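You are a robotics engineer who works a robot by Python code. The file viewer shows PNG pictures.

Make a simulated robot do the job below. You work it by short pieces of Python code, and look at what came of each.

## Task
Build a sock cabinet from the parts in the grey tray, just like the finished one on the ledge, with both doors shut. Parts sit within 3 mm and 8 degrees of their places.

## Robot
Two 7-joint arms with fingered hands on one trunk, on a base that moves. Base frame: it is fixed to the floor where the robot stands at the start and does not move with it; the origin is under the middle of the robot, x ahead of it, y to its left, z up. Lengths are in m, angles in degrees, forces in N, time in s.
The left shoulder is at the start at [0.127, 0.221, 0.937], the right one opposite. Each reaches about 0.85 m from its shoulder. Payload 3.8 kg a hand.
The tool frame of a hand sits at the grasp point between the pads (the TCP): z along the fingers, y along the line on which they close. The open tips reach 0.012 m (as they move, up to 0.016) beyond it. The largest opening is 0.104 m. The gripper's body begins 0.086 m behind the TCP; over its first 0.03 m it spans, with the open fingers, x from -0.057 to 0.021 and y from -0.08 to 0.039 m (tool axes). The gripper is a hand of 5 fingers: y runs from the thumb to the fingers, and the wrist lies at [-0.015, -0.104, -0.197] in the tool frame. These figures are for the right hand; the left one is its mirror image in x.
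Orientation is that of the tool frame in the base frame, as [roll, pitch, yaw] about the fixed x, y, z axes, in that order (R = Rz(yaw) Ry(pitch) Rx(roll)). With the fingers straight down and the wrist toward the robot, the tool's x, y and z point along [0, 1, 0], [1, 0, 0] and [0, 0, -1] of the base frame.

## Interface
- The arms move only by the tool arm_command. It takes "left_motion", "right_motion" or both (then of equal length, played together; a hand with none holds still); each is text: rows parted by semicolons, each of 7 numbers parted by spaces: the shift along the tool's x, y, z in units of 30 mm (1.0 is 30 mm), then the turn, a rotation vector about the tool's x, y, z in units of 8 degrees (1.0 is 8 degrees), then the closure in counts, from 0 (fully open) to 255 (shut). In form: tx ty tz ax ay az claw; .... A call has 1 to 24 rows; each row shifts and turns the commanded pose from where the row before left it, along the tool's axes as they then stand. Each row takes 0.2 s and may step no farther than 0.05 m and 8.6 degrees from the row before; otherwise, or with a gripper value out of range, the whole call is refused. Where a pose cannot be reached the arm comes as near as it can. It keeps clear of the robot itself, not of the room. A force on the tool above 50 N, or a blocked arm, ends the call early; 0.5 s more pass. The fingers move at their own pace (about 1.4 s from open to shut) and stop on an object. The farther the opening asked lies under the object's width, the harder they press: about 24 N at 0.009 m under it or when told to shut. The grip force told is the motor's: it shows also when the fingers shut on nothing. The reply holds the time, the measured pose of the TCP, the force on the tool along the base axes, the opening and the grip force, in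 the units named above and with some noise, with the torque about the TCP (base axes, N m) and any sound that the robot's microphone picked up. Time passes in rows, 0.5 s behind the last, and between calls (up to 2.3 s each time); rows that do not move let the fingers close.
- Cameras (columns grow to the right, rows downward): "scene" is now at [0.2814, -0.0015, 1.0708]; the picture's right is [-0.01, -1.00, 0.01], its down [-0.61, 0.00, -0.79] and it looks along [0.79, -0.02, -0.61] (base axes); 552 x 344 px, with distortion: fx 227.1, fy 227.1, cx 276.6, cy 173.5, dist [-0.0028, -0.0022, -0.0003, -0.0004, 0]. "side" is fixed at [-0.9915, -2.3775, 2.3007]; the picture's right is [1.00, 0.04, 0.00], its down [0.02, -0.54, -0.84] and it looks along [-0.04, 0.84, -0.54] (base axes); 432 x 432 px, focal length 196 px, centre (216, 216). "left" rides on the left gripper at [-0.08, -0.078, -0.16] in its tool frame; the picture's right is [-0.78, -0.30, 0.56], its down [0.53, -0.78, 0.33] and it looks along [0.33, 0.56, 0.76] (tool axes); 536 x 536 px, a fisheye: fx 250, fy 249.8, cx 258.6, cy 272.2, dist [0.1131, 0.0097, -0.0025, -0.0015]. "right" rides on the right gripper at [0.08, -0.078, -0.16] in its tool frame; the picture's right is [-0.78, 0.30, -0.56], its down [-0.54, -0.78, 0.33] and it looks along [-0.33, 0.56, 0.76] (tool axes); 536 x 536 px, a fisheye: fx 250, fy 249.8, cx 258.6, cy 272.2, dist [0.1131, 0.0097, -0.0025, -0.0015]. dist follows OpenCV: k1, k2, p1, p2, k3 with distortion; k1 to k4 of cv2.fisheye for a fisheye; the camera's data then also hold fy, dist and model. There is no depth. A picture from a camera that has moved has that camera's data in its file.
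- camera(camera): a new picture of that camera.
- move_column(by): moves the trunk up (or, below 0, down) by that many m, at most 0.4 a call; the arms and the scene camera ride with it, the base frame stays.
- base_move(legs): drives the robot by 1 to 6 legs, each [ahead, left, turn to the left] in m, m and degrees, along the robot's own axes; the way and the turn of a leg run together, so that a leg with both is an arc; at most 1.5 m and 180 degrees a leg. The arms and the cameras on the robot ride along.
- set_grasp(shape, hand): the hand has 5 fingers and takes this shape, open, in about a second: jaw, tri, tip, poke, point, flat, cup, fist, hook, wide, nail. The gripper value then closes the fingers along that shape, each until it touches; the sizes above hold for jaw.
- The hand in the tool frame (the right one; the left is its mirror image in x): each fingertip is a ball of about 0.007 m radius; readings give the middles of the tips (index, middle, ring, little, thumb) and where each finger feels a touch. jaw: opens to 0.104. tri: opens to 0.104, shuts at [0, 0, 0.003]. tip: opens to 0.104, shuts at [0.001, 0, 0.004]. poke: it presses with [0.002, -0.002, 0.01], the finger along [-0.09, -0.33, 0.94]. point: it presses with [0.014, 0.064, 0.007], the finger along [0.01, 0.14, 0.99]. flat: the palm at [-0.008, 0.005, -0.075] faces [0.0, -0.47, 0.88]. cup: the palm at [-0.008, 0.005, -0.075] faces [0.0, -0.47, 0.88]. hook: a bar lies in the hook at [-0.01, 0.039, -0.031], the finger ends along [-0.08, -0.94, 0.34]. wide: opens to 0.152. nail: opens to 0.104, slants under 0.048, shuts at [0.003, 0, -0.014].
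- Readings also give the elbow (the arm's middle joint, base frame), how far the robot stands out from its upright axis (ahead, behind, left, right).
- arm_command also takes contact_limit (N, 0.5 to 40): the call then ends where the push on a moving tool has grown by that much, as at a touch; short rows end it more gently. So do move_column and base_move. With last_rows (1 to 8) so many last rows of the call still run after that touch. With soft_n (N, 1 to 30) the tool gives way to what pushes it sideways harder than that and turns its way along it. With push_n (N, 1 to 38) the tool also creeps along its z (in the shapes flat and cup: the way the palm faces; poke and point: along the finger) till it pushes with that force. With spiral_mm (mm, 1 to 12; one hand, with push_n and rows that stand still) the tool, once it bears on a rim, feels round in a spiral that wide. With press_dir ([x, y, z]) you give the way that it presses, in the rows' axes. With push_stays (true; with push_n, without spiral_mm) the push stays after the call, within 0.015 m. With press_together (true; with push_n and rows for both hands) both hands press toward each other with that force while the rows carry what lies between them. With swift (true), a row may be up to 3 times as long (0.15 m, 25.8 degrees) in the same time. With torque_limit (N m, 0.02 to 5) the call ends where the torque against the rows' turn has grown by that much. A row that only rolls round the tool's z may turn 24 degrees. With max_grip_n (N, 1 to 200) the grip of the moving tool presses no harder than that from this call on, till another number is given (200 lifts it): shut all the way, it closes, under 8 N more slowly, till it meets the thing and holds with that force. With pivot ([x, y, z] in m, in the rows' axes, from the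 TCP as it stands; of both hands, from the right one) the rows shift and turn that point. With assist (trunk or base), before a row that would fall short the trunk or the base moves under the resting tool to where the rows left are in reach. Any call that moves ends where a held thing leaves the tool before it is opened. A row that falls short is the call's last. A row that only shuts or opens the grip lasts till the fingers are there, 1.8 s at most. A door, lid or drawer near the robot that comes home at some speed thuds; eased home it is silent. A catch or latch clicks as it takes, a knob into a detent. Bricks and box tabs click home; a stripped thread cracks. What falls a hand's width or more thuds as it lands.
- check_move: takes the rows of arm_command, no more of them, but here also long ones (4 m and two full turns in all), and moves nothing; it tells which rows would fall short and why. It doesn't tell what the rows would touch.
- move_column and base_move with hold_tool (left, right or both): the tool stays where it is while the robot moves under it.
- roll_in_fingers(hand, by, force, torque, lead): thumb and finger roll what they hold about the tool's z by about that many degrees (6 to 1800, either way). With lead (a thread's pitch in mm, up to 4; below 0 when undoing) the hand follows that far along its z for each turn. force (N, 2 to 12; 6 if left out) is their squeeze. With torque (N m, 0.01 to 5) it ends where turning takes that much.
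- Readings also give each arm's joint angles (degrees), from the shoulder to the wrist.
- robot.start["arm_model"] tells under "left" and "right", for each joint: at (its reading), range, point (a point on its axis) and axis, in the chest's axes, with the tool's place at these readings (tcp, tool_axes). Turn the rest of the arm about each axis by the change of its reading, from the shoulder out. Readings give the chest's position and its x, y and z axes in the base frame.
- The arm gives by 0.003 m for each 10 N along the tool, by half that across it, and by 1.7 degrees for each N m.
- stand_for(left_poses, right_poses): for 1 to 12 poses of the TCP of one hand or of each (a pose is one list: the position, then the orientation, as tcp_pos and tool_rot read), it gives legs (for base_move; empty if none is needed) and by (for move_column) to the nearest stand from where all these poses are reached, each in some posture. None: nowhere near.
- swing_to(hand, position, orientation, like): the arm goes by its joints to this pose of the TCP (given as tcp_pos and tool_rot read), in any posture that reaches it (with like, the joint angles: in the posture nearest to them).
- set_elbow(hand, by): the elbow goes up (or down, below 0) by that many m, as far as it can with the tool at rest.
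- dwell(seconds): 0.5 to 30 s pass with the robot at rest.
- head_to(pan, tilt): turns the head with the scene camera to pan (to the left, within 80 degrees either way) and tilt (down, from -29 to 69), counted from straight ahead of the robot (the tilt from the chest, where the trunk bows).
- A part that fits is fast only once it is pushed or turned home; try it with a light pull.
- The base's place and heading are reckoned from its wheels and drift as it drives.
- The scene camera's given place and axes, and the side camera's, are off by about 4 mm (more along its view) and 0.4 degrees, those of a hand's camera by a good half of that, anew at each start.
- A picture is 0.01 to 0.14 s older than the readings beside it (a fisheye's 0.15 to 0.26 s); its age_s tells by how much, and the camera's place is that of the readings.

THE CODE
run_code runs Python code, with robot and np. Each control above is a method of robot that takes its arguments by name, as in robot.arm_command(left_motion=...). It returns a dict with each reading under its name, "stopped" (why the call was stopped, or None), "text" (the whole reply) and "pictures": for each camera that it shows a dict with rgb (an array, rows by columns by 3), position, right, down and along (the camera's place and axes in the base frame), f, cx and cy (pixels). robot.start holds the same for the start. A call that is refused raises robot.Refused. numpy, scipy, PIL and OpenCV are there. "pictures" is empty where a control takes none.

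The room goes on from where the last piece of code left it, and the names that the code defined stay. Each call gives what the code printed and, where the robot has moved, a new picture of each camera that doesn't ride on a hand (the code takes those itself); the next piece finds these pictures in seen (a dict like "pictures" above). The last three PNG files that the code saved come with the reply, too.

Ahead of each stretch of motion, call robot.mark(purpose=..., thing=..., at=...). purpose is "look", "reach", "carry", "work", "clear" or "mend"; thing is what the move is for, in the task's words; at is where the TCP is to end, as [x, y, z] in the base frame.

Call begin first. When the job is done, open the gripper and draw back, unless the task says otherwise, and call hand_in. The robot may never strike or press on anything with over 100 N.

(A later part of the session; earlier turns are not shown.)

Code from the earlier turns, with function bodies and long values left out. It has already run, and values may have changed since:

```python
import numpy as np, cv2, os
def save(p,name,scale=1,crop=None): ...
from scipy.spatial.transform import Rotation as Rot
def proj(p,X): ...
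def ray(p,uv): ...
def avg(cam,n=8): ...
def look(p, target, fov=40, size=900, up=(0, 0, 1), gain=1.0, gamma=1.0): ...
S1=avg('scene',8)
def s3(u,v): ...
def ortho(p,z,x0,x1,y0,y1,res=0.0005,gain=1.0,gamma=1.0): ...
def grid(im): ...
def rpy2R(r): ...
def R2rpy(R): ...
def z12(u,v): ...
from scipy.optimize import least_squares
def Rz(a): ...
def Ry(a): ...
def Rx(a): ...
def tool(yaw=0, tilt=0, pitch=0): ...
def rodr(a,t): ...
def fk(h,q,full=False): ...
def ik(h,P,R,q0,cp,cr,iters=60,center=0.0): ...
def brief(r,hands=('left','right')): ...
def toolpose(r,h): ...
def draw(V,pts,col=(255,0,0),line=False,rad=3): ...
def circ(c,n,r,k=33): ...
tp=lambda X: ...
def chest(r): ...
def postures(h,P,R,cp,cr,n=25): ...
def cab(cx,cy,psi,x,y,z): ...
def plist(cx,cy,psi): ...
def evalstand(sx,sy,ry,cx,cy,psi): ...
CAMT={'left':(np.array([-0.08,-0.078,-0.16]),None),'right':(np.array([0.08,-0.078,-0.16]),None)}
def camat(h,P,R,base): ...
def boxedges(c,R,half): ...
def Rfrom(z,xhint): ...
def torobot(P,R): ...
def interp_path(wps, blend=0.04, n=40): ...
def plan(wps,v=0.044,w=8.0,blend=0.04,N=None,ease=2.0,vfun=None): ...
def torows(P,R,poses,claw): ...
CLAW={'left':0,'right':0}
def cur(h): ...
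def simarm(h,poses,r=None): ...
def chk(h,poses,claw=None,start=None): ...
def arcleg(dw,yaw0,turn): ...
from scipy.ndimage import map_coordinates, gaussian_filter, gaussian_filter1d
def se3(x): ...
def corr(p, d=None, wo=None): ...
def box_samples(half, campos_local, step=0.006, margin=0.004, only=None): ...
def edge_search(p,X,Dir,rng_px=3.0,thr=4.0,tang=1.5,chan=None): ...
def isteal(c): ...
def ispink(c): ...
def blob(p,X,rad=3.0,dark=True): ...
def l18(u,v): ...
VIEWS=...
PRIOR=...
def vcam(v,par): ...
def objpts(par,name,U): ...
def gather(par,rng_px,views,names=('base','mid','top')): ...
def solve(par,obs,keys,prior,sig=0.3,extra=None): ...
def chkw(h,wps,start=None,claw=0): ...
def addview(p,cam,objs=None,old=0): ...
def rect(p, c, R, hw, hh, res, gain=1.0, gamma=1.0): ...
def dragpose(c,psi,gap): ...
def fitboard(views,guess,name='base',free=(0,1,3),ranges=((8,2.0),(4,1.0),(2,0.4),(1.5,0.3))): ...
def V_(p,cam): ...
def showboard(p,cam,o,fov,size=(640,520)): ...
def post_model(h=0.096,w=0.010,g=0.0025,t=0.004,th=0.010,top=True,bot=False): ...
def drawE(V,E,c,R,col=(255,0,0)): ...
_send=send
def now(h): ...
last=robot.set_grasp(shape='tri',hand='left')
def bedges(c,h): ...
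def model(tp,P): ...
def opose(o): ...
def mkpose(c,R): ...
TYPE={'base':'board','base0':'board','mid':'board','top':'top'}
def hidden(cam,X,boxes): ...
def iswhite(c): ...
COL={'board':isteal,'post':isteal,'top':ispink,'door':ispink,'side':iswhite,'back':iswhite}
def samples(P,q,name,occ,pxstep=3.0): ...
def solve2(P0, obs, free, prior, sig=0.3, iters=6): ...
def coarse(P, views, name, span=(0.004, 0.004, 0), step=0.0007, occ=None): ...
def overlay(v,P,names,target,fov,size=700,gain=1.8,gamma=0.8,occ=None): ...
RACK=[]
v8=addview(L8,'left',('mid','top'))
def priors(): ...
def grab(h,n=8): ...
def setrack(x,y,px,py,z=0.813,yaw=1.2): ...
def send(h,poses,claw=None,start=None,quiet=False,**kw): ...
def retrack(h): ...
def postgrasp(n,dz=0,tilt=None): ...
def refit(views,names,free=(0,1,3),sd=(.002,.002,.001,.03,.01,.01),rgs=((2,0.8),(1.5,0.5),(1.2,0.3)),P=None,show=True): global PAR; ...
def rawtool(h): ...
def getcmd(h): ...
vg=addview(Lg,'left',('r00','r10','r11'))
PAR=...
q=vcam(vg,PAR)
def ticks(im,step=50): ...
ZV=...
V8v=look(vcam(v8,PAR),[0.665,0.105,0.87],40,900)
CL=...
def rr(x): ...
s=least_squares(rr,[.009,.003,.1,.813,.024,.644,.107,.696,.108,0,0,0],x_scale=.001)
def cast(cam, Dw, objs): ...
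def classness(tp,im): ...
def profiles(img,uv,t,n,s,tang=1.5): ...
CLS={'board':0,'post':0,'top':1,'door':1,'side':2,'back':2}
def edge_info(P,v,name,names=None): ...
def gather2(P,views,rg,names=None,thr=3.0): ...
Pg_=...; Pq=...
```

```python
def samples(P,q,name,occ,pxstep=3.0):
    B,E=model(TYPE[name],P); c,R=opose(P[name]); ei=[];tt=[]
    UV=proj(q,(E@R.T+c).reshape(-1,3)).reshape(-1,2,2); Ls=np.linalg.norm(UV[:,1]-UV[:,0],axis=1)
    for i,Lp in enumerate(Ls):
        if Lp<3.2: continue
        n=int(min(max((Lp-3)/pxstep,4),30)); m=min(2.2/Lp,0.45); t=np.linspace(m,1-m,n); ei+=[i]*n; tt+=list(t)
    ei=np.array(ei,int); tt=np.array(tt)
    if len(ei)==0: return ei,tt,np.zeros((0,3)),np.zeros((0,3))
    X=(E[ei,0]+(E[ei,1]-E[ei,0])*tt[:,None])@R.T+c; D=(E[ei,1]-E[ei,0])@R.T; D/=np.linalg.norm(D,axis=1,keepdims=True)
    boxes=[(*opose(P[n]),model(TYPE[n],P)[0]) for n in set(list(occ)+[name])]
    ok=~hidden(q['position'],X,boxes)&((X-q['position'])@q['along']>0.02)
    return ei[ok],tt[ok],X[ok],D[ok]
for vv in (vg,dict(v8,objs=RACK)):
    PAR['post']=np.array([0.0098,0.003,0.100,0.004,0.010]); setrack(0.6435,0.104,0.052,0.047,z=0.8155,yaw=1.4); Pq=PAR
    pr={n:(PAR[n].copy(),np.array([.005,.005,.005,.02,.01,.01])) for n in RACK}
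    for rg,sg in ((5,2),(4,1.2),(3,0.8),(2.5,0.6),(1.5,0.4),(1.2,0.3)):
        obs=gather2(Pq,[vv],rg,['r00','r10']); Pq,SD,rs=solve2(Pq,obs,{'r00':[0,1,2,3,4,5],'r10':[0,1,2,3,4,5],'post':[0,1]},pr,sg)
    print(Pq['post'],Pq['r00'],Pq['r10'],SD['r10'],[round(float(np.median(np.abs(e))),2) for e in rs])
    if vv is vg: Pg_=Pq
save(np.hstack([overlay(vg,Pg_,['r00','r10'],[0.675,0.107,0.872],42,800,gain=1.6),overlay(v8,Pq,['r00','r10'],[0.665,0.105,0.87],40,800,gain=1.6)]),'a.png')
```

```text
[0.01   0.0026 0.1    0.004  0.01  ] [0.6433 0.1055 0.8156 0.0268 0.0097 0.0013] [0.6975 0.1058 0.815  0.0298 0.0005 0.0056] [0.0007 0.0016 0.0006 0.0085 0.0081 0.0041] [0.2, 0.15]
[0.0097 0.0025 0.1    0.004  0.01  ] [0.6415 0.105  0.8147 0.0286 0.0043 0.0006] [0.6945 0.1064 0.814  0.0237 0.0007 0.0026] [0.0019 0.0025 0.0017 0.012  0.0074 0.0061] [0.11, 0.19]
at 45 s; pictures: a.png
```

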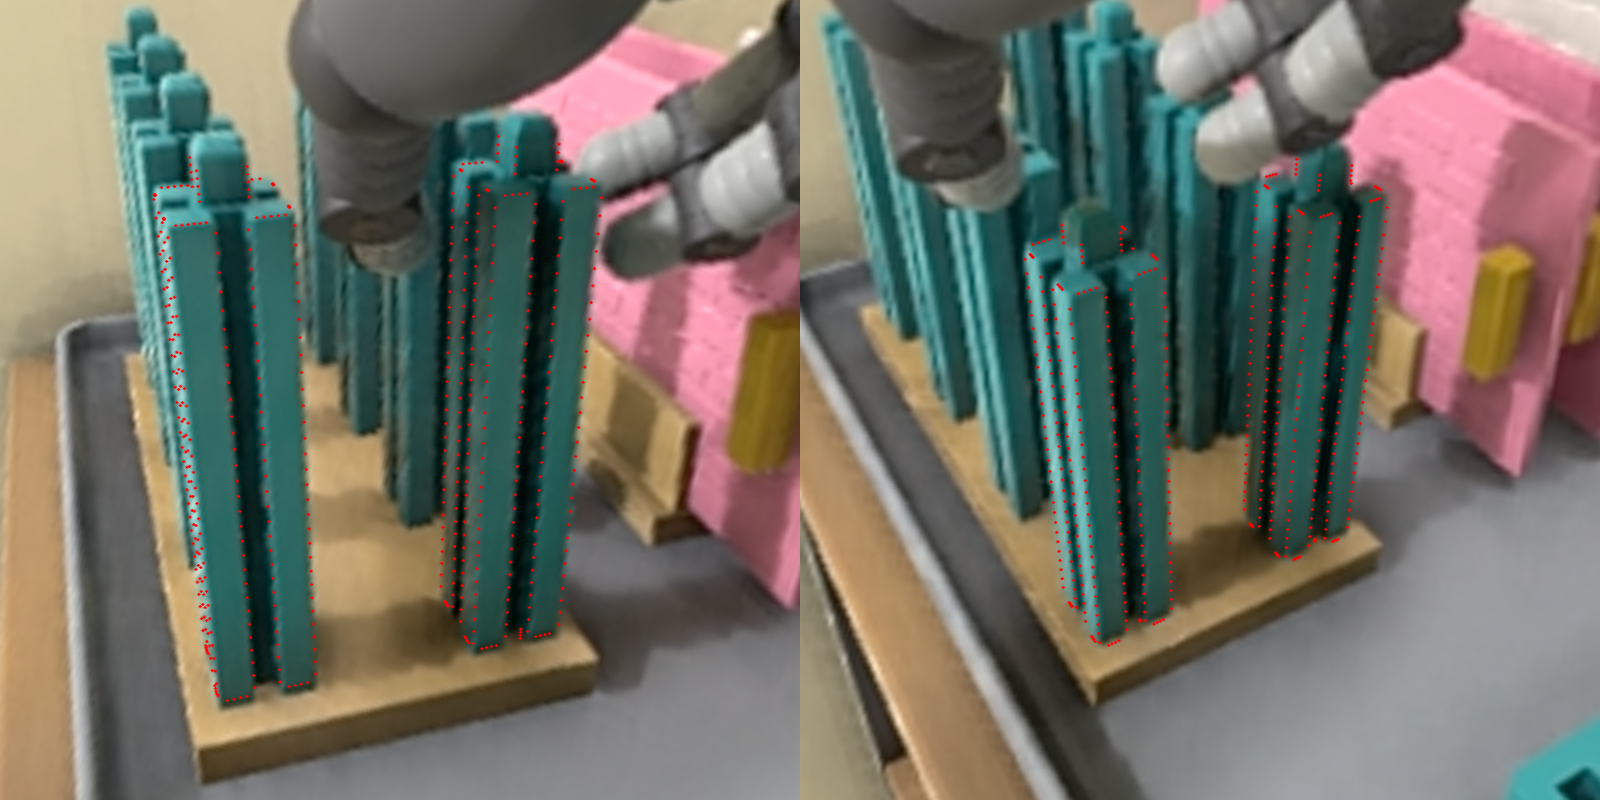

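```python
def now(h): return getcmd(h)[0]
def send(h,poses,claw=None,start=None,quiet=False,**kw): return _send(h,poses,claw,start or now(h),quiet,**kw)
PAR['post']=np.array([0.010,0.0026,0.100,0.004,0.010]); setrack(0.6432,0.1048,0.0535,0.047,z=0.8152,yaw=1.4)
c0=now('left'); P,R=cur('left')
d=np.array([0.6975,0.1052,0.9030])-(P+R@np.array([0,-0.0005,0.003])); print(d)
T1=(c0[0]+d,c0[1])
send('left',[(c0[0]+d*0.6,c0[1]),T1,T1,T1,T1],[177,180,255,255,255],start=c0); print(last['left_fingertips'])
La=grab('left'); va=dict(p=La,cam='left',old=0,objs=RACK)
Pq=refit([va],['r00','r10'],free=(0,1,2,3,4,5),sd=(.003,.003,.002,.03,.02,.02),rgs=((4,1.2),(3,0.8),(2,0.5),(1.2,0.3)))
V=look(vcam(va,PAR),[0.69,0.107,0.885],34,800,gain=1.6); P,R=cur('left'); draw(V,np.array(last['left_fingertips'])[[0,1,4]]@R.T+P,(0,255,0),rad=6); save(V,'a.png')
```

```text
[ 0.0023 -0.0041 -0.0027]
t=47.1 stopped=None
L pos [0.6987, 0.1034, 0.9047] rot [179.9, -43.3, 91.7] F [-0.1, 0.2, -0.2] T [-0.02, 0.02, 0.03] w 0.0148 gf 16.7 q [-0.5, 110.9, -45.9, 123.9, 16.2, -64.8, 80.4] elbow [0.4504, 0.1071, 1.3196]
left_mean force: [-0.27, 0.05, -0.12]
left_touch: [[-0.0069, 0.0111, 0.0033], [0.0061, 0.0129, 0.0011], -, -, [-0.0009, -0.0082, 0.0014]]
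right_mean force: [-0.1, 0.29, 0.29]
left joints allow a turn about the tool's z of: [60.0, -60.0]
stops so far: 1
  err mm [0.6 0.8 0.1] deg [-0.05  0.1   0.33]
[[-0.0093, 0.0153, 0.0044], [0.0093, 0.0136, 0.0041], [0.0248, -0.0071, -0.0599], [0.0363, -0.007, -0.0671], [-0.0004, -0.0126, 0.0016]]
r00 [0.6441 0.1071 0.8142] [-2.26  0.15  0.31] moved mm [ 0.9  2.3 -1. ] sd [0.07 0.52 0.31] [(252, 0.11)]
r10 [0.6988 0.1056 0.8161] [-0.25 -0.76 -0.85] moved mm [ 2.1 -0.6  0.9] sd [0.41 0.89 0.72] [(71, 0.41)]
at 47 s; pictures: scene, side, a.png
```

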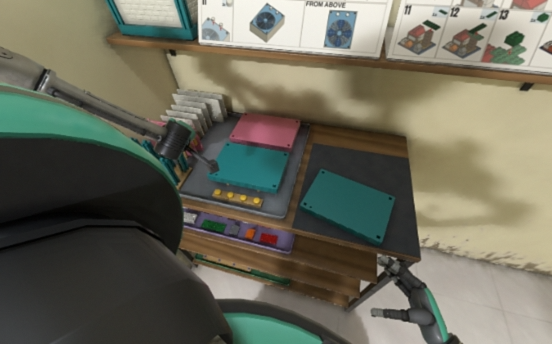

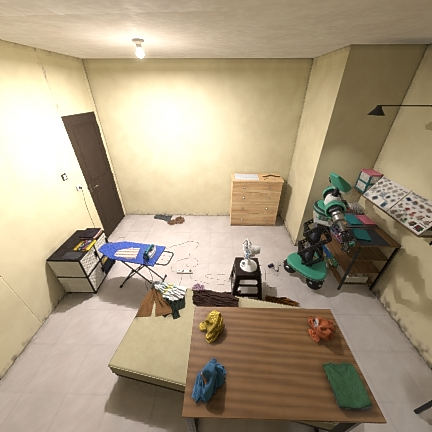

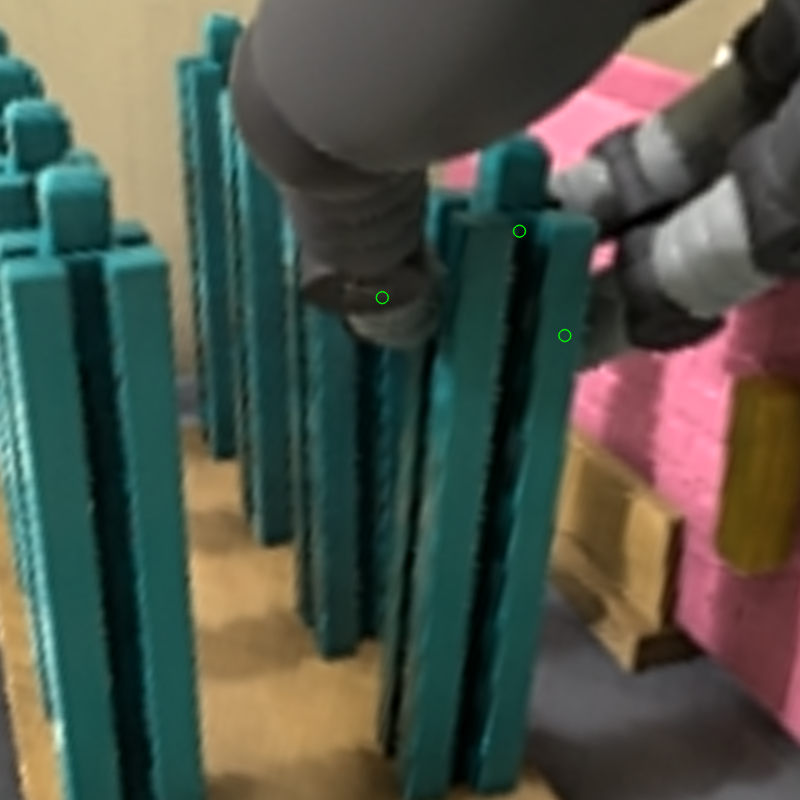

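```python
robot.mark(purpose='carry',thing='post 1 to the rear left hole',at=[0.788,-0.327,0.915])
c0=now('left')
pp=plan([c0,(c0[0]+[0,0,0.025],c0[1]),(c0[0]+[0.004,-0.03,0.06],c0[1])],v=0.02,blend=0.015)
send('left',pp,255,start=c0); print(last['left_fingertips'])
Lb=grab('left'); RACK.remove('r10'); TYPE['held']='post'
P,R=cur('left'); Pa_,Ra_=La['tool']
c,Ro=opose(np.array([0.6975,0.1052,0.8152,np.radians(1.4),0,np.radians(1.5)])); INH=(Ra_.T@(c-Pa_),Ra_.T@Ro)
def setheld(inh=None):
    P,R=cur('left'); inh=inh or INH; PAR['held']=mkpose(P+R@inh[0],R@inh[1])
setheld(); vb=dict(p=Lb,cam='left',old=0,objs=['held'],occ=RACK)
Pq=refit([vb],['held'],free=range(6),sd=(.004,.004,.002,.06,.04,.04),rgs=((6,2),(5,1.5),(4,1.2),(3,0.8),(2,0.5),(1.2,0.3)))
save(overlay(vb,Pq,['held'],Pq['held'][:3]+[0,0,0.05],42,900,gain=1.6,occ=RACK),'a.png')
```

```text
t=48.8 stopped=None
L pos [0.7046, 0.0717, 0.9651] rot [179.6, -43.4, 91.8] F [-0.1, -0.7, -0.5] T [-0.01, 0.03, 0.01] w 0.0117 gf 21.3 q [3.6, 119.3, -40.3, 131.5, 27.4, -67.0, 76.3] elbow [0.441, 0.0924, 1.3624]
left_touch: [[-0.0079, 0.013, 0.0051], [0.0044, 0.0124, -0.0023], -, -, [0.0, -0.0048, 0.0021]]
left joints allow a turn about the tool's z of: [50.0, -50.0]
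stops so far: 1
  err mm [ 2.9 -1.1  0.6] deg [ 0.04 -0.1   0.22]
[[-0.0097, 0.0156, 0.0031], [0.009, 0.0091, 0.0023], [0.0249, -0.0045, -0.0655], [0.0373, -0.006, -0.0692], [0.0011, -0.0099, 0.0025]]
held [0.7033 0.076  0.8769] [ 1.94 -0.63  3.4 ] moved mm [-0.4  2.4  1.4] sd [1.06 2.77 0.96] [(42, 0.39)]
at 49 s; pictures: scene, side, a.png
```

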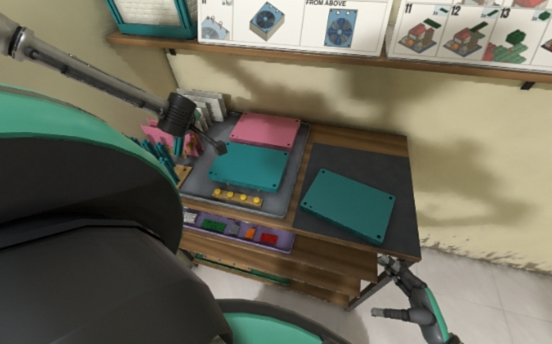

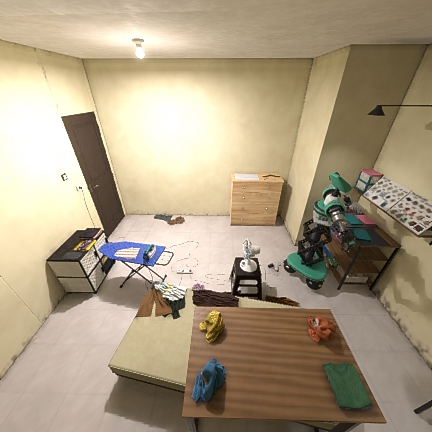

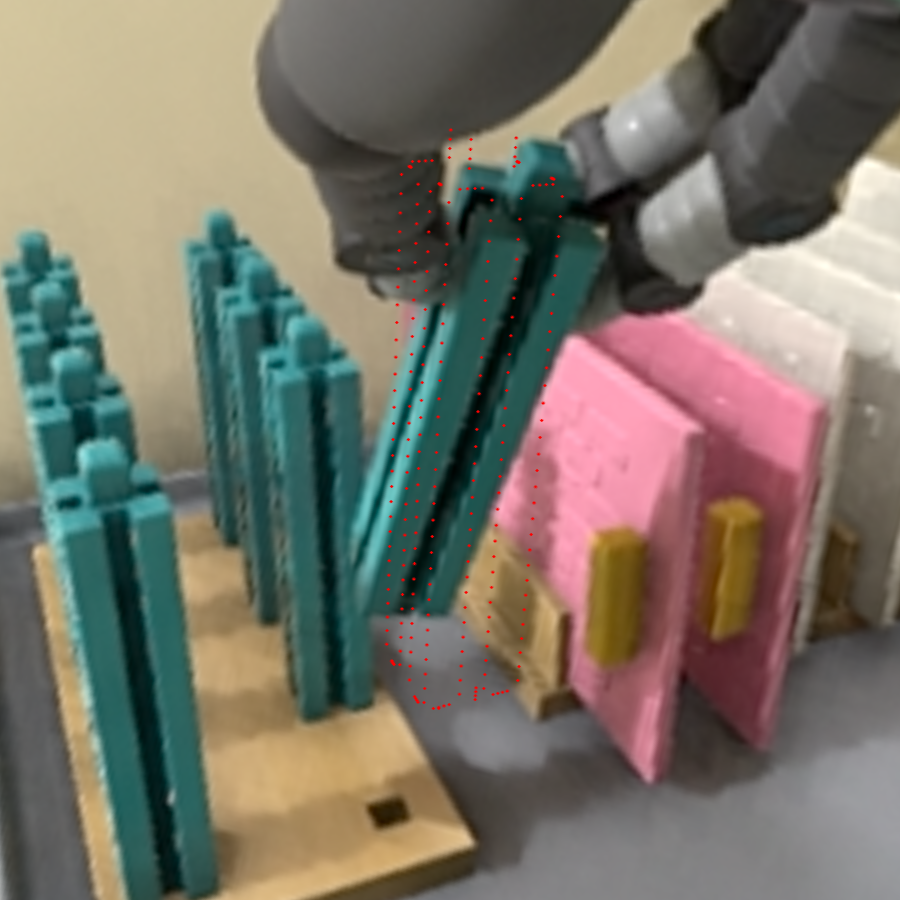

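```python
Vb=look(vcam(vb,PAR),Pq['held'][:3]+[0,0,0.05],42,900)
def clickfit(items,x0,sd=(.01,.01,.01,.5,.5,.5)):
    x0=np.array(x0,float)
    def f(x):
        c,R=opose(x); return np.r_[np.concatenate([(proj(V,c+R@np.array(X))[0]-uv)/V['f']*250/0.5 for V,uv,X in items]),(x-x0)/np.array(sd)]
    s=least_squares(f,x0,x_scale=[.001]*3+[.01]*3); print(s.fun.round(1)); return s.x
w=.01;g=.0026
x=clickfit([(Vb,(490,243),(-w,-w,.1)),(Vb,(527,244),(-g,-w,.1)),(Vb,(602,240),(w,-w,.1)),(Vb,(374,617),(-w,-w,0)),(Vb,(447,617),(w,-w,0)),(Vb,(461,168),(-w,w,.1))],PAR['held']+[0,0.03,0,0,0.3,0],sd=(.02,.02,.02,.5,.5,.5))
PAR['held']=x; print(x[:3],np.degrees(x[3:]))
Rb_=grab('right'); wb=dict(p=Rb_,cam='right',old=0,objs=['held'],occ=RACK+['mid']); Sb=avg('scene',4); sb=dict(p=Sb,cam='scene',old=0,objs=['held'],occ=RACK)
Pq=refit([vb],['held'],free=range(6),sd=(.004,.004,.004,.1,.06,.06),rgs=((4,1.2),(3,0.8),(2,0.5),(1.2,0.3)))
c,Ro=opose(Pq['held']); P,R=cur('left'); print('tips in post frame',((np.array(last['left_fingertips'])[[0,1,4]]@R.T+P-c)@Ro*1000).round(1)); print('axis in tool',R.T@Ro[:,2],'x',R.T@Ro[:,0])
save(np.hstack([overlay(vb,Pq,['held'],c+[0,0,0.05],42,600,gain=1.6,occ=RACK),overlay(wb,Pq,['held'],c+[0,0,0.05],15,600,gain=1.6),overlay(sb,Pq,['held'],c+[0,0,0.05],16,600,gain=1.6)]),'a.png')
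```

```text
[-0.3 -1.8  1.9 -1.1 -0.6  2.5 -2.7  0.7  3.  -1.3 -1.2  1.   0.1  0.3  0.  -0.2  0.1  0.3]
[0.7051 0.1102 0.8765] [-3.5422 18.8499  9.0691]
held [0.7025 0.1053 0.8807] [-7.88 20.34 10.31] moved mm [-2.6 -4.9  4.2] sd [0.23 0.68 0.51] [(202, 0.1)]
tips in post frame [[  9.   -5.8  85.8]
 [ -1.8   9.3  92.6]
 [-18.3  -1.9  87.4]]
axis in tool [ 0.3644  0.1135 -0.9243] x [-0.2431  0.9697  0.0232]
at 49 s; pictures: a.png
```

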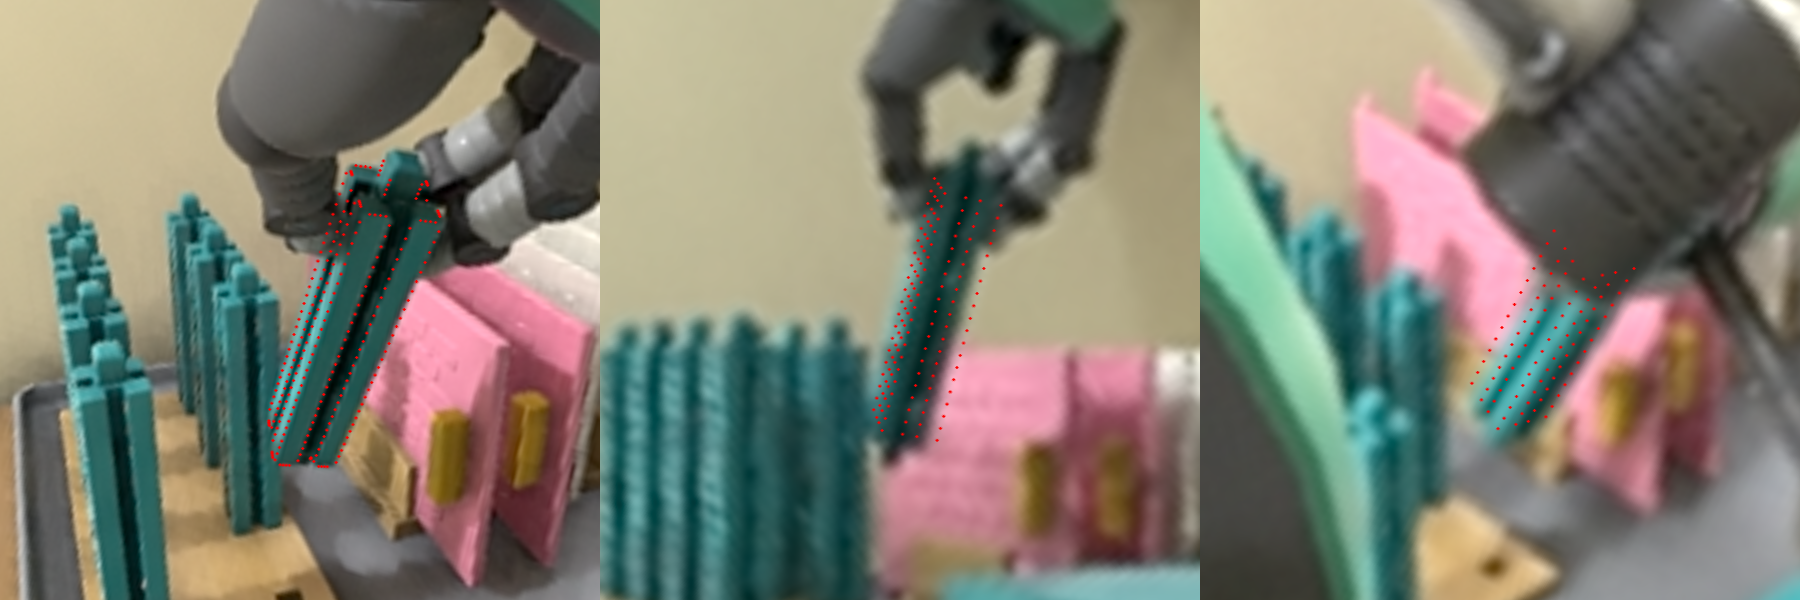

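```python
ALLR=['r00','r01','r02','r03','r10','r11','r12','r13']
va=addview(La,'left',('r00','r11')); va['occ']=ALLR
vb2=addview(Lb,'left',('r00','r11','r12')); vb2['occ']=RACK+['held']
for v in (va,vb2): PRIOR['v%d'%v['id']]=np.array([.0009]*3+[.0015]*3)
v1=addview(S1,'scene',('mid','top'),old=1)
BV=[]
for v in VIEWS:
    w=dict(v)
    if v['id'] in (0,1,3,4,5,6,7,8,10,13,v1['id']): w['objs']=tuple(v['objs'])+tuple(ALLR); w['occ']=w['objs']
    if v is vg: w['objs']=('r00','r10','r11'); w['occ']=ALLR
    BV.append(w)
res_={}
for y0,h0 in ((0.1048,0.100),(0.099,0.096)):
    PAR['post']=np.array([0.1*h0,0.0026,h0,0.004,0.010]); setrack(0.6432,y0,0.0525,0.047,z=0.8152+(0.1-h0)/2,yaw=1.4); Pq=PAR
    pr=priors(); pr.update({n:(PAR[n].copy(),np.array([.006,.006,.004,.02,.005,.005])) for n in ALLR})
    fr={k:None for k in ['half','hole','base','base0','mid','top','left','right','scene','wo']+['v%d'%v['id'] for v in VIEWS]}; fr.update({n:[0,1,2,3] for n in ALLR}); fr['post']=[0,1,2]
    for rg,sg in ((4,1.5),(3,0.8),(2,0.5),(1.3,0.3)):
        obs=gather2(Pq,BV,rg); Pq,SD,rs=solve2(Pq,obs,fr,pr,sg)
    print('start',y0,h0,'post',Pq['post'],SD['post'],'left',Pq['left'],'half',Pq['half'])
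    for n in ALLR: print('  ',n,Pq[n][:3],SD[n][:3])
    print([(v['id'],(Pq['v%d'%v['id']]*1000).round(1).tolist()) for v in VIEWS if v['id'] in (8,10,15,16,17)]); res_[h0]=Pq
```

```text
start 0.1048 0.1 post [0.0098 0.0026 0.0992 0.004  0.01  ] [0.     0.     0.0003 0.     0.    ] left [ 0.0011  0.     -0.0024 -0.0002 -0.0021 -0.0042] half [0.0755 0.1106 0.0107]
   r00 [0.6408 0.1016 0.8152] [0.0008 0.0006 0.0006]
   r01 [0.6397 0.1492 0.8156] [0.0008 0.0006 0.0007]
   r02 [0.6389 0.1965 0.8154] [0.0008 0.0007 0.0007]
   r03 [0.6443 0.2477 0.8106] [0.0008 0.0007 0.0007]
   r10 [0.6939 0.103  0.8147] [0.0008 0.0006 0.0007]
   r11 [0.6928 0.1499 0.8149] [0.0008 0.0007 0.0007]
   r12 [0.6919 0.1973 0.8146] [0.0008 0.0007 0.0007]
   r13 [0.6912 0.2441 0.8138] [0.0009 0.0007 0.0008]
[(8, [-0.6, 0.6, 0.6, 2.7, 1.3, 4.9]), (10, [-0.5, -1.0, -1.7, 1.1, -0.1, 0.0]), (15, [1.3, 0.8, 0.9, -2.0, 0.7, -1.0]), (16, [0.9, 0.6, -0.4, -0.6, -0.4, -2.0]), (17, [0.9, 1.0, -1.7, -0.7, 1.5, -0.1])]
start 0.099 0.096 post [0.0097 0.0025 0.0987 0.004  0.01  ] [0.     0.     0.0004 0.     0.    ] left [ 0.      0.0002 -0.0012  0.0001 -0.0023 -0.0031] half [0.0753 0.1103 0.0107]
   r00 [0.6419 0.1007 0.8168] [0.0008 0.0006 0.0007]
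   r01 [0.6429 0.1487 0.8155] [0.0008 0.0007 0.0007]
   r02 [0.6414 0.1956 0.8147] [0.0008 0.0007 0.0007]
   r03 [0.6406 0.2427 0.8149] [0.0008 0.0007 0.0007]
   r10 [0.6946 0.1019 0.8155] [0.0008 0.0006 0.0007]
   r11 [0.6935 0.1486 0.8162] [0.0008 0.0007 0.0007]
   r12 [0.6924 0.1955 0.8161] [0.0008 0.0007 0.0007]
   r13 [0.6889 0.2407 0.8169] [0.0009 0.0008 0.0008]
[(8, [-0.2, 0.0, 0.4, 2.4, 1.8, 4.1]), (10, [-1.6, 0.9, 1.3, -1.1, -1.5, 0.5]), (15, [1.3, -0.1, 0.1, -1.6, 0.7, -1.3]), (16, [-0.4, 0.5, -1.0, 0.6, -1.4, -1.6]), (17, [0.7, 0.7, -2.2, 0.4, 0.6, 0.2])]
at 49 s; pictures: none, as the robot has not moved
```

```python
Pq=res_[0.096]; PAR=Pq; setrack(0.6420,0.1012,0.0522,0.047,z=0.8157,yaw=1.4); Pq=PAR
pr=priors(); pr.update({n:(PAR[n].copy(),np.array([.002,.002,.0015,.02,.005,.005])) for n in ALLR})
for rg,sg in ((2.5,0.7),(2,0.5),(1.5,0.4),(1.3,0.3),(1.3,0.3)):
    obs=gather2(Pq,BV,rg); Pq,SD,rs=solve2(Pq,obs,fr,pr,sg)
PAR=Pq; print('post',PAR['post'],'left',PAR['left'],'right',PAR['right'],'half',PAR['half'],'hole',PAR['hole'],'base',PAR['base'])
for n in ALLR: print('  ',n,Pq[n][:3])
PAR['held']=x.copy(); vh=dict(vb2,objs=['held'],occ=RACK)
P,R=cur('left'); PAR['held'][:3]=np.array([0.7025,0.1053,0.8807])-0.004*np.array([0.45,0.85,-0.25]); PAR['held'][3:]=np.radians([-7.9,20.3,10.3])
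PAR=refit([vh,wb,sb],['held'],free=range(6),sd=(.004,.004,.004,.1,.06,.06),rgs=((4,1.2),(3,0.8),(2,0.5),(1.5,0.3),(1.2,0.3)))
def toolof(v,P=None):
    # tool pose that goes with a (corrected) hand view
    P=P or PAR; q=vcam(v,P); M=np.stack([q['right'],q['down'],q['along']],1); t,Rd=se3(P[v['cam']]); M0=M@Rd.T; pos=q['position']-M0@t
    R=M0@Rot.from_matrix(CAMT[v['cam']][1]).as_matrix().T; return pos-R@CAMT[v['cam']][0],R
P,R=toolof(vh); c,Ro=opose(PAR['held']); INH=(R.T@(c-P),R.T@Ro)
print('tips in post frame',((np.array(last['left_fingertips'])[[0,1,4]]@R.T+P-c)@Ro*1000).round(1)); print(INH)
save(np.hstack([overlay(vh,PAR,['held'],c+[0,0,0.05],42,600,gain=1.6,occ=RACK),overlay(wb,PAR,['held'],c+[0,0,0.05],15,600,gain=1.6),overlay(sb,PAR,['held'],c+[0,0,0.05],16,600,gain=1.6)]),'a.png')
```

```text
post [0.0098 0.0025 0.0985 0.004  0.01  ] left [ 0.0003  0.0005 -0.0021  0.0007 -0.0017 -0.003 ] right [ 0.0013  0.001  -0.0038 -0.0092  0.0008 -0.0027] half [0.0754 0.1104 0.0107] hole [0.0642 0.0993 0.0042] base [ 0.7014 -0.4082  0.817  -0.238 ]
   r00 [0.6413 0.1014 0.8163]
   r01 [0.6403 0.149  0.8167]
   r02 [0.6397 0.1962 0.8156]
   r03 [0.6397 0.2435 0.8148]
   r10 [0.6941 0.1026 0.8158]
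   r11 [0.6931 0.1494 0.8162]
   r12 [0.6926 0.1969 0.8156]
   r13 [0.6917 0.2437 0.815 ]
held [0.6972 0.0987 0.8833] [-8.01 20.57 10.16] moved mm [-3.5 -3.2  1.6] sd [0.2  0.55 0.43] [(204, 0.1), (44, 0.61), (24, 0.63)]
tips in post frame [[ 12.7  -0.8  80.8]
 [  1.8  14.3  87.6]
 [-14.7   3.1  82.5]]
(array([-0.035 , -0.0053,  0.0781]), array([[-0.2431,  0.9008,  0.3599],
       [ 0.9698,  0.2184,  0.1084],
       [ 0.0191,  0.3754, -0.9267]]))
at 49 s; pictures: a.png
```

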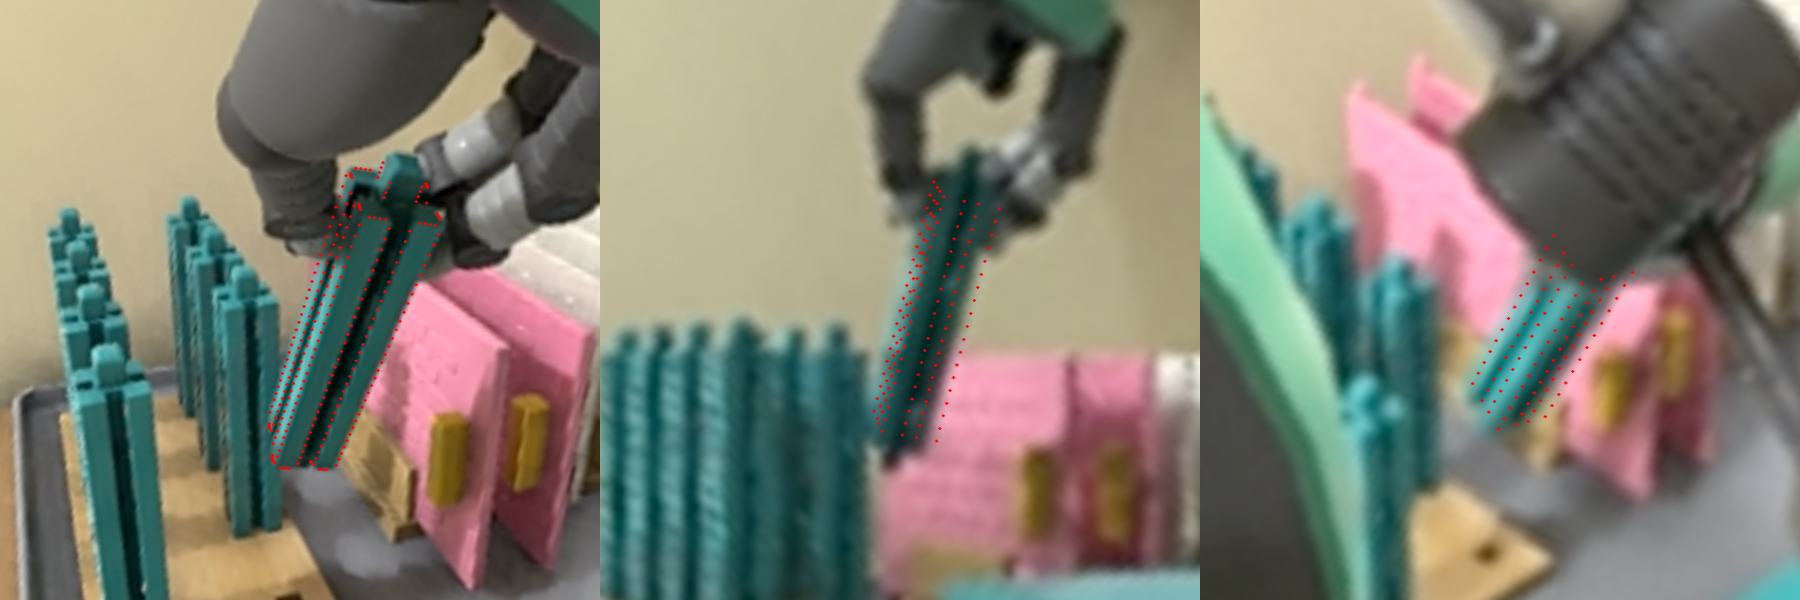

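```python
def cabpose(x,y,z,yaw=0,P=None):
    # pose in the cabinet's frame; z from the bottom board's top
    P=P or PAR; c,R=opose(P['base']); return c+R@np.array([x,y,z+P['half'][2]]),R@Rz(yaw)
def tcp_for(objpose,inh): R=objpose[1]@inh[1].T; return objpose[0]-R@inh[0],R
def checked(h,pp,claw=None,start=None,**kw):
    st_=start or now(h); q=pp if len(pp)<=24 else [pp[int(i)] for i in np.linspace(0,len(pp)-1,24).round()]
    t=robot.check_move(**{h+'_motion':';'.join(torows(*st_,q,CLAW[h]))})['text'].split('\n')[0]
    if not t.startswith('every row'): print('NOT MOVED:',t); return None
    return send(h,pp,claw,start=st_,**kw)
HX,HY=0.064,0.099
Th=tcp_for(cabpose(HX,HY,0.020,-90),INH); print(Th[0],R2rpy(Th[1]))
c0=now('left'); mid=Rot.from_matrix(c0[1])*Rot.from_rotvec(Rot.from_matrix(c0[1].T@Th[1]).as_rotvec()*0.55)
pp=plan([c0,(np.array([0.745,-0.12,0.975]),mid.as_matrix()),(Th[0]+[0,0.0,0.035],Th[1]),Th],blend=[0.08,0.025],v=0.04)
print(len(pp)); r=checked('left',pp,255,start=c0); print(last['left_fingertips'])
def views(objs,occ=None,scene=False):
    out=[dict(p=grab('left'),cam='left',old=0,objs=list(objs),occ=list(occ or objs)),dict(p=grab('right'),cam='right',old=0,objs=list(objs),occ=list(occ or objs))]
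    if scene: out.append(dict(p=avg('scene',4),cam='scene',old=0,objs=list(objs),occ=list(occ or objs)))
    return out
if r:
    setheld(); vv=views(['held','base']); c=PAR['held'][:3]
    save(np.hstack([overlay(vv[0],PAR,['held','base'],c+[0,0,0.03],45,800),overlay(vv[1],PAR,['held','base'],c+[0,0,0.03],24,800)]),'a.png')
```

```text
[ 0.7914 -0.3232  0.9332] [173.3281 -21.0928   1.4616]
15
t=52.2 stopped=None
L pos [0.792, -0.3232, 0.9341] rot [173.4, -21.1, 1.4] F [0.5, 0.7, -0.5] T [0.02, 0.02, 0.01] w 0.0046 gf 24.5 q [-51.6, 134.2, 19.9, 103.9, 29.4, 10.1, 41.8] elbow [0.5755, -0.0205, 1.3364]
left_touch: [[-0.0089, 0.0138, 0.0022], [0.0034, -0.0021, -0.0019], -, -, [-0.0057, -0.0043, 0.0015]]
left joints allow a turn about the tool's z of: [80.0, -20.0]
stops so far: 1
  err mm [ 0.6 -0.   0.9] deg [ 0.07 -0.01 -0.04]
[[-0.008, 0.0138, 0.0041], [0.0092, -0.0007, -0.0018], [0.0249, -0.0045, -0.0655], [0.0373, -0.006, -0.0692], [-0.0051, -0.0034, 0.0005]]
at 52 s; pictures: scene, side, a.png
```

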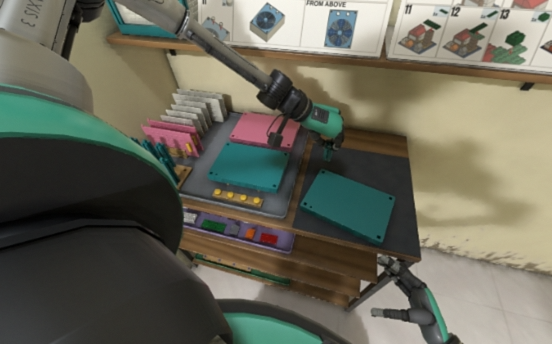

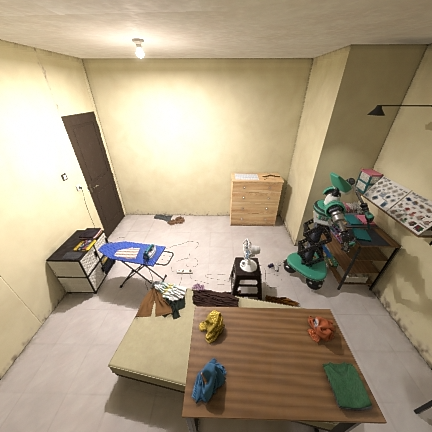

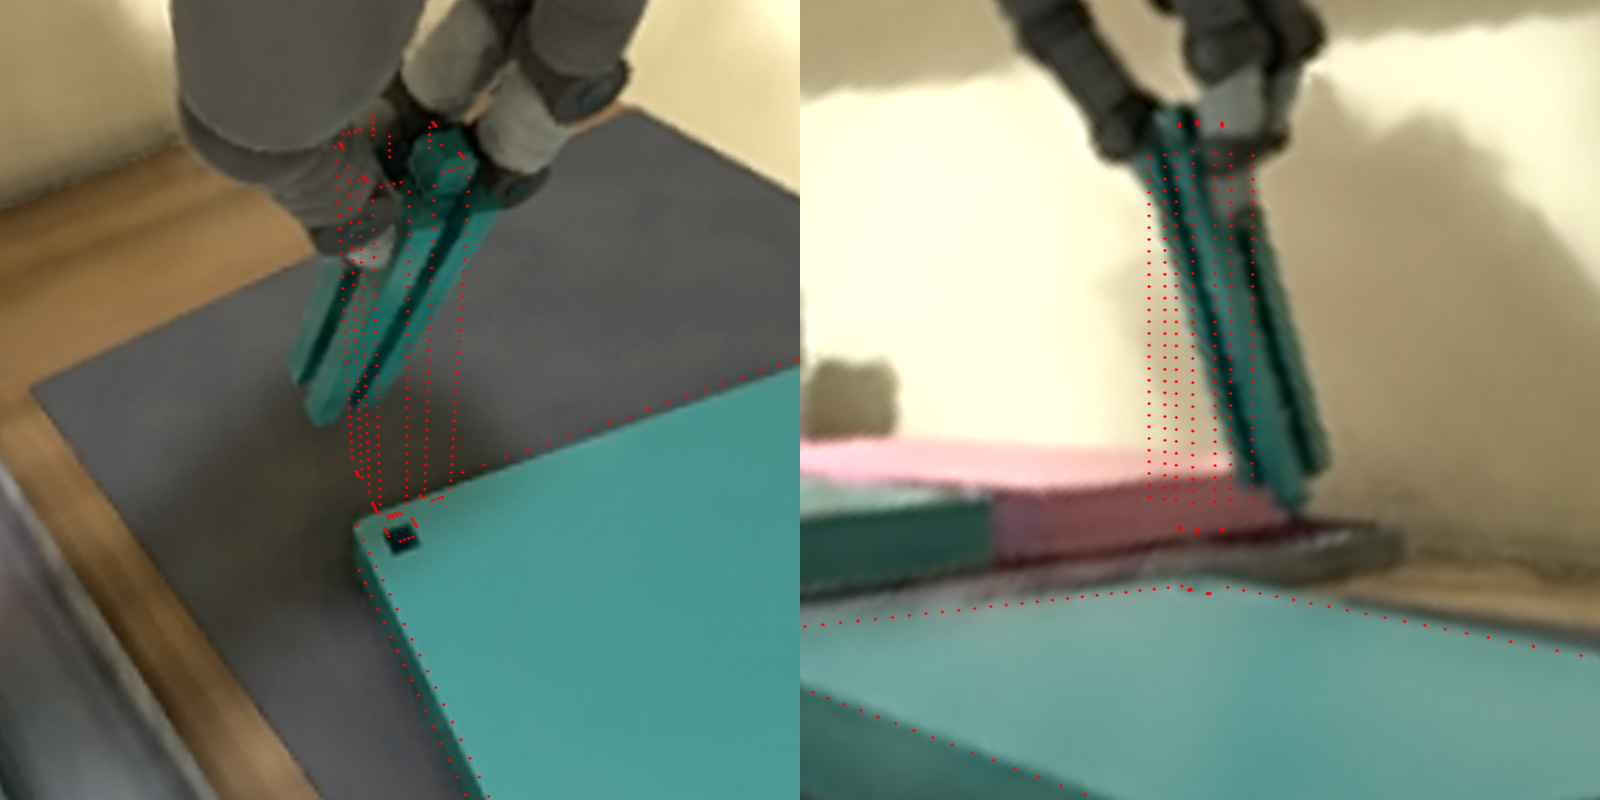

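```python
c=PAR['held'][:3].copy()
VA=look(vcam(vv[0],PAR),c+[0,0,0.03],45,800); VB=look(vcam(vv[1],PAR),c+[0,0,0.03],24,800)
P,R=cur('left')
Z1=look(vcam(vv[0],PAR),P+[0.01,0,-0.035],30,900,gain=2.4,gamma=0.75); Z2=look(vcam(vv[1],PAR),P+[0.01,0,-0.035],19,900,gain=2.0,gamma=0.75)
for Z in (Z1,Z2): draw(Z,np.array(last['left_fingertips'])[[0,1,4]]@R.T+P,(0,255,0),rad=6)
save(np.hstack([ticks(Z1['rgb']),ticks(Z2['rgb'])]),'a.png')
```

```text
at 52 s; pictures: a.png
```

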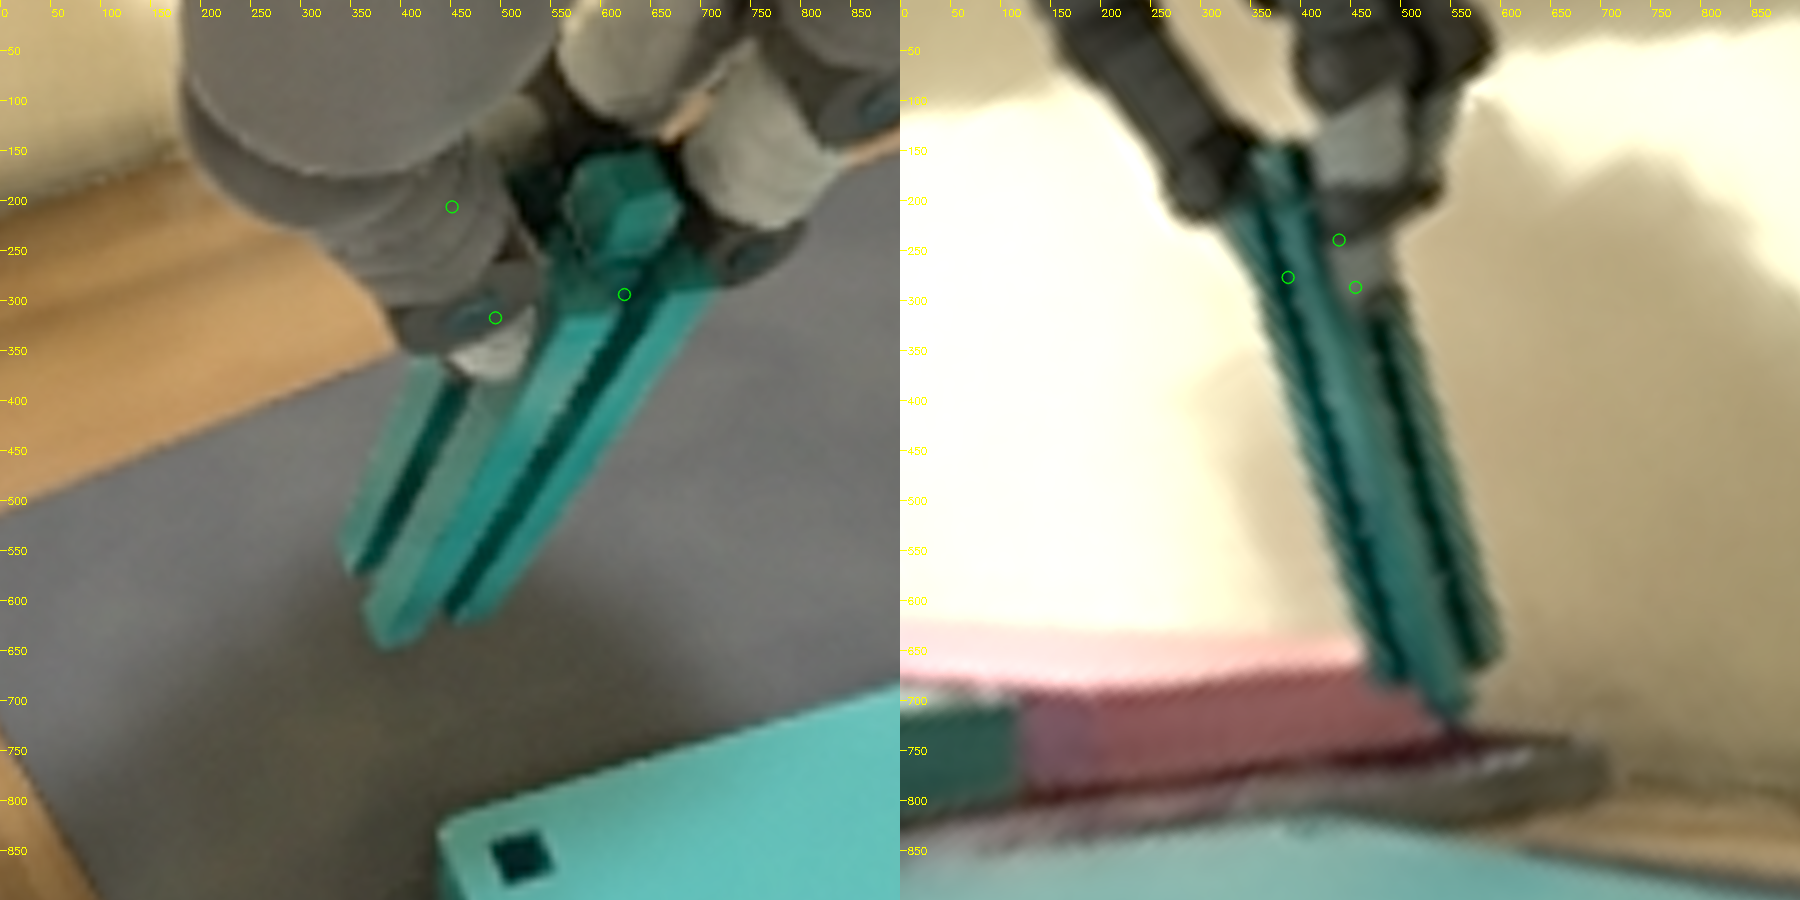

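```python
w=.0098;h=.0985
x=clickfit([(Z1,(560,320),(-w,-w,h)),(Z1,(722,290),(w,-w,h)),(Z1,(385,650),(-w,-w,0)),(Z1,(480,622),(w,-w,0)),(Z1,(338,550),(-w,w,0)),(Z2,(548,722),(0,0,-.01)),(Z2,(380,148),(0,0,h+.01))],PAR['held']+[0.02,0,0,0,0.3,0],sd=(.03,.03,.03,.5,.5,.5))
PAR['held']=x; print(x[:3],np.degrees(x[3:]))
def newview(v,sdp=.001,sdr=.0015):
    v['id']=len(VIEWS)+1000+newview.n; newview.n+=1; PAR['v%d'%v['id']]=np.zeros(6); PRIOR['v%d'%v['id']]=np.array([sdp]*3+[sdr]*3); return v
newview.n=0
def joint(vs,free,sds,rgs=((5,2),(4,1.2),(3,0.8),(2,0.5),(1.4,0.3),(1.2,0.3)),show=True):
    # free: {name: indices}; sds: {name: prior sd}; each view's own pose error is free too
    global PAR
    for v in vs:
        if 'id' not in v: newview(v)
    P=PAR; pr=priors(); pr.update({n:(P[n].copy(),np.array(sds[n],float)) for n in free}); fr=dict(free); fr.update({'v%d'%v['id']:None for v in vs})
    for rg,sg in rgs:
        obs=gather2(P,vs,rg); P,SD,rs=solve2(P,obs,fr,pr,sg,iters=4)
    PAR=P
    if show:
        for n in free: print(n,P[n][:3],np.degrees(P[n][3:]).round(2),'moved',((P[n][:3]-pr[n][0][:3])*1000).round(1),'sd',(SD[n][:3]*1000).round(2))
        for v in vs: print('  view',v['cam'],(P['v%d'%v['id']]*1000).round(1),[(o[1],len(e),round(float(np.median(np.abs(e))),2)) for o,e in zip(obs,rs) if o[0] is v])
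joint(vv,{'held':range(6),'base':[0,1,2,3]},{'held':(.005,.005,.005,.1,.1,.1),'base':(.001,.001,.001,.003)})
def inhand(v,name='held'):
    P,R=toolof(v); c,Ro=opose(PAR[name]); return R.T@(c-P),R.T@Ro
INH=inhand(vv[0]); print(INH)
c=PAR['held'][:3]
save(np.hstack([overlay(vv[0],PAR,['held','base'],c+[-0.01,0,0.025],40,800),overlay(vv[1],PAR,['held','base'],c+[-0.01,0,0.03],24,800)]),'a.png')
```

```text
[ 0.6  0.7 -0.7 -0.6 -2.2  1.4  3.1  0.1 -0.6 -1.9 -0.7  0.   0.7  0.4  0.4 -0.   0.2  0.2  0.3  0.1]
[ 0.8208 -0.3284  0.8549] [-98.0658  24.3521   4.2115]
held [ 0.8211 -0.3285  0.8589] [-97.92  25.06   3.99] moved [ 0.3 -0.1  4. ] sd [0.79 0.71 0.89]
base [ 0.701  -0.4081  0.816 ] [-13.47] moved [-0.5  0.2 -0.9] sd [0.64 0.62 0.61]
  view left [-2.2 -0.3 -0.9  0.5 -0.2  0.4] [('held', 118, 0.12), ('base', 237, 0.14)]
  view right [ 1.2  0.8  0.5 -0.5  0.6  0.4] [('held', 63, 0.14), ('base', 127, 0.12)]
(array([-0.0013, -0.0038,  0.0828]), array([[-0.1752,  0.9818, -0.0738],
       [ 0.9772,  0.1825,  0.1086],
       [ 0.1201, -0.0531, -0.9913]]))
at 52 s; pictures: a.png
```

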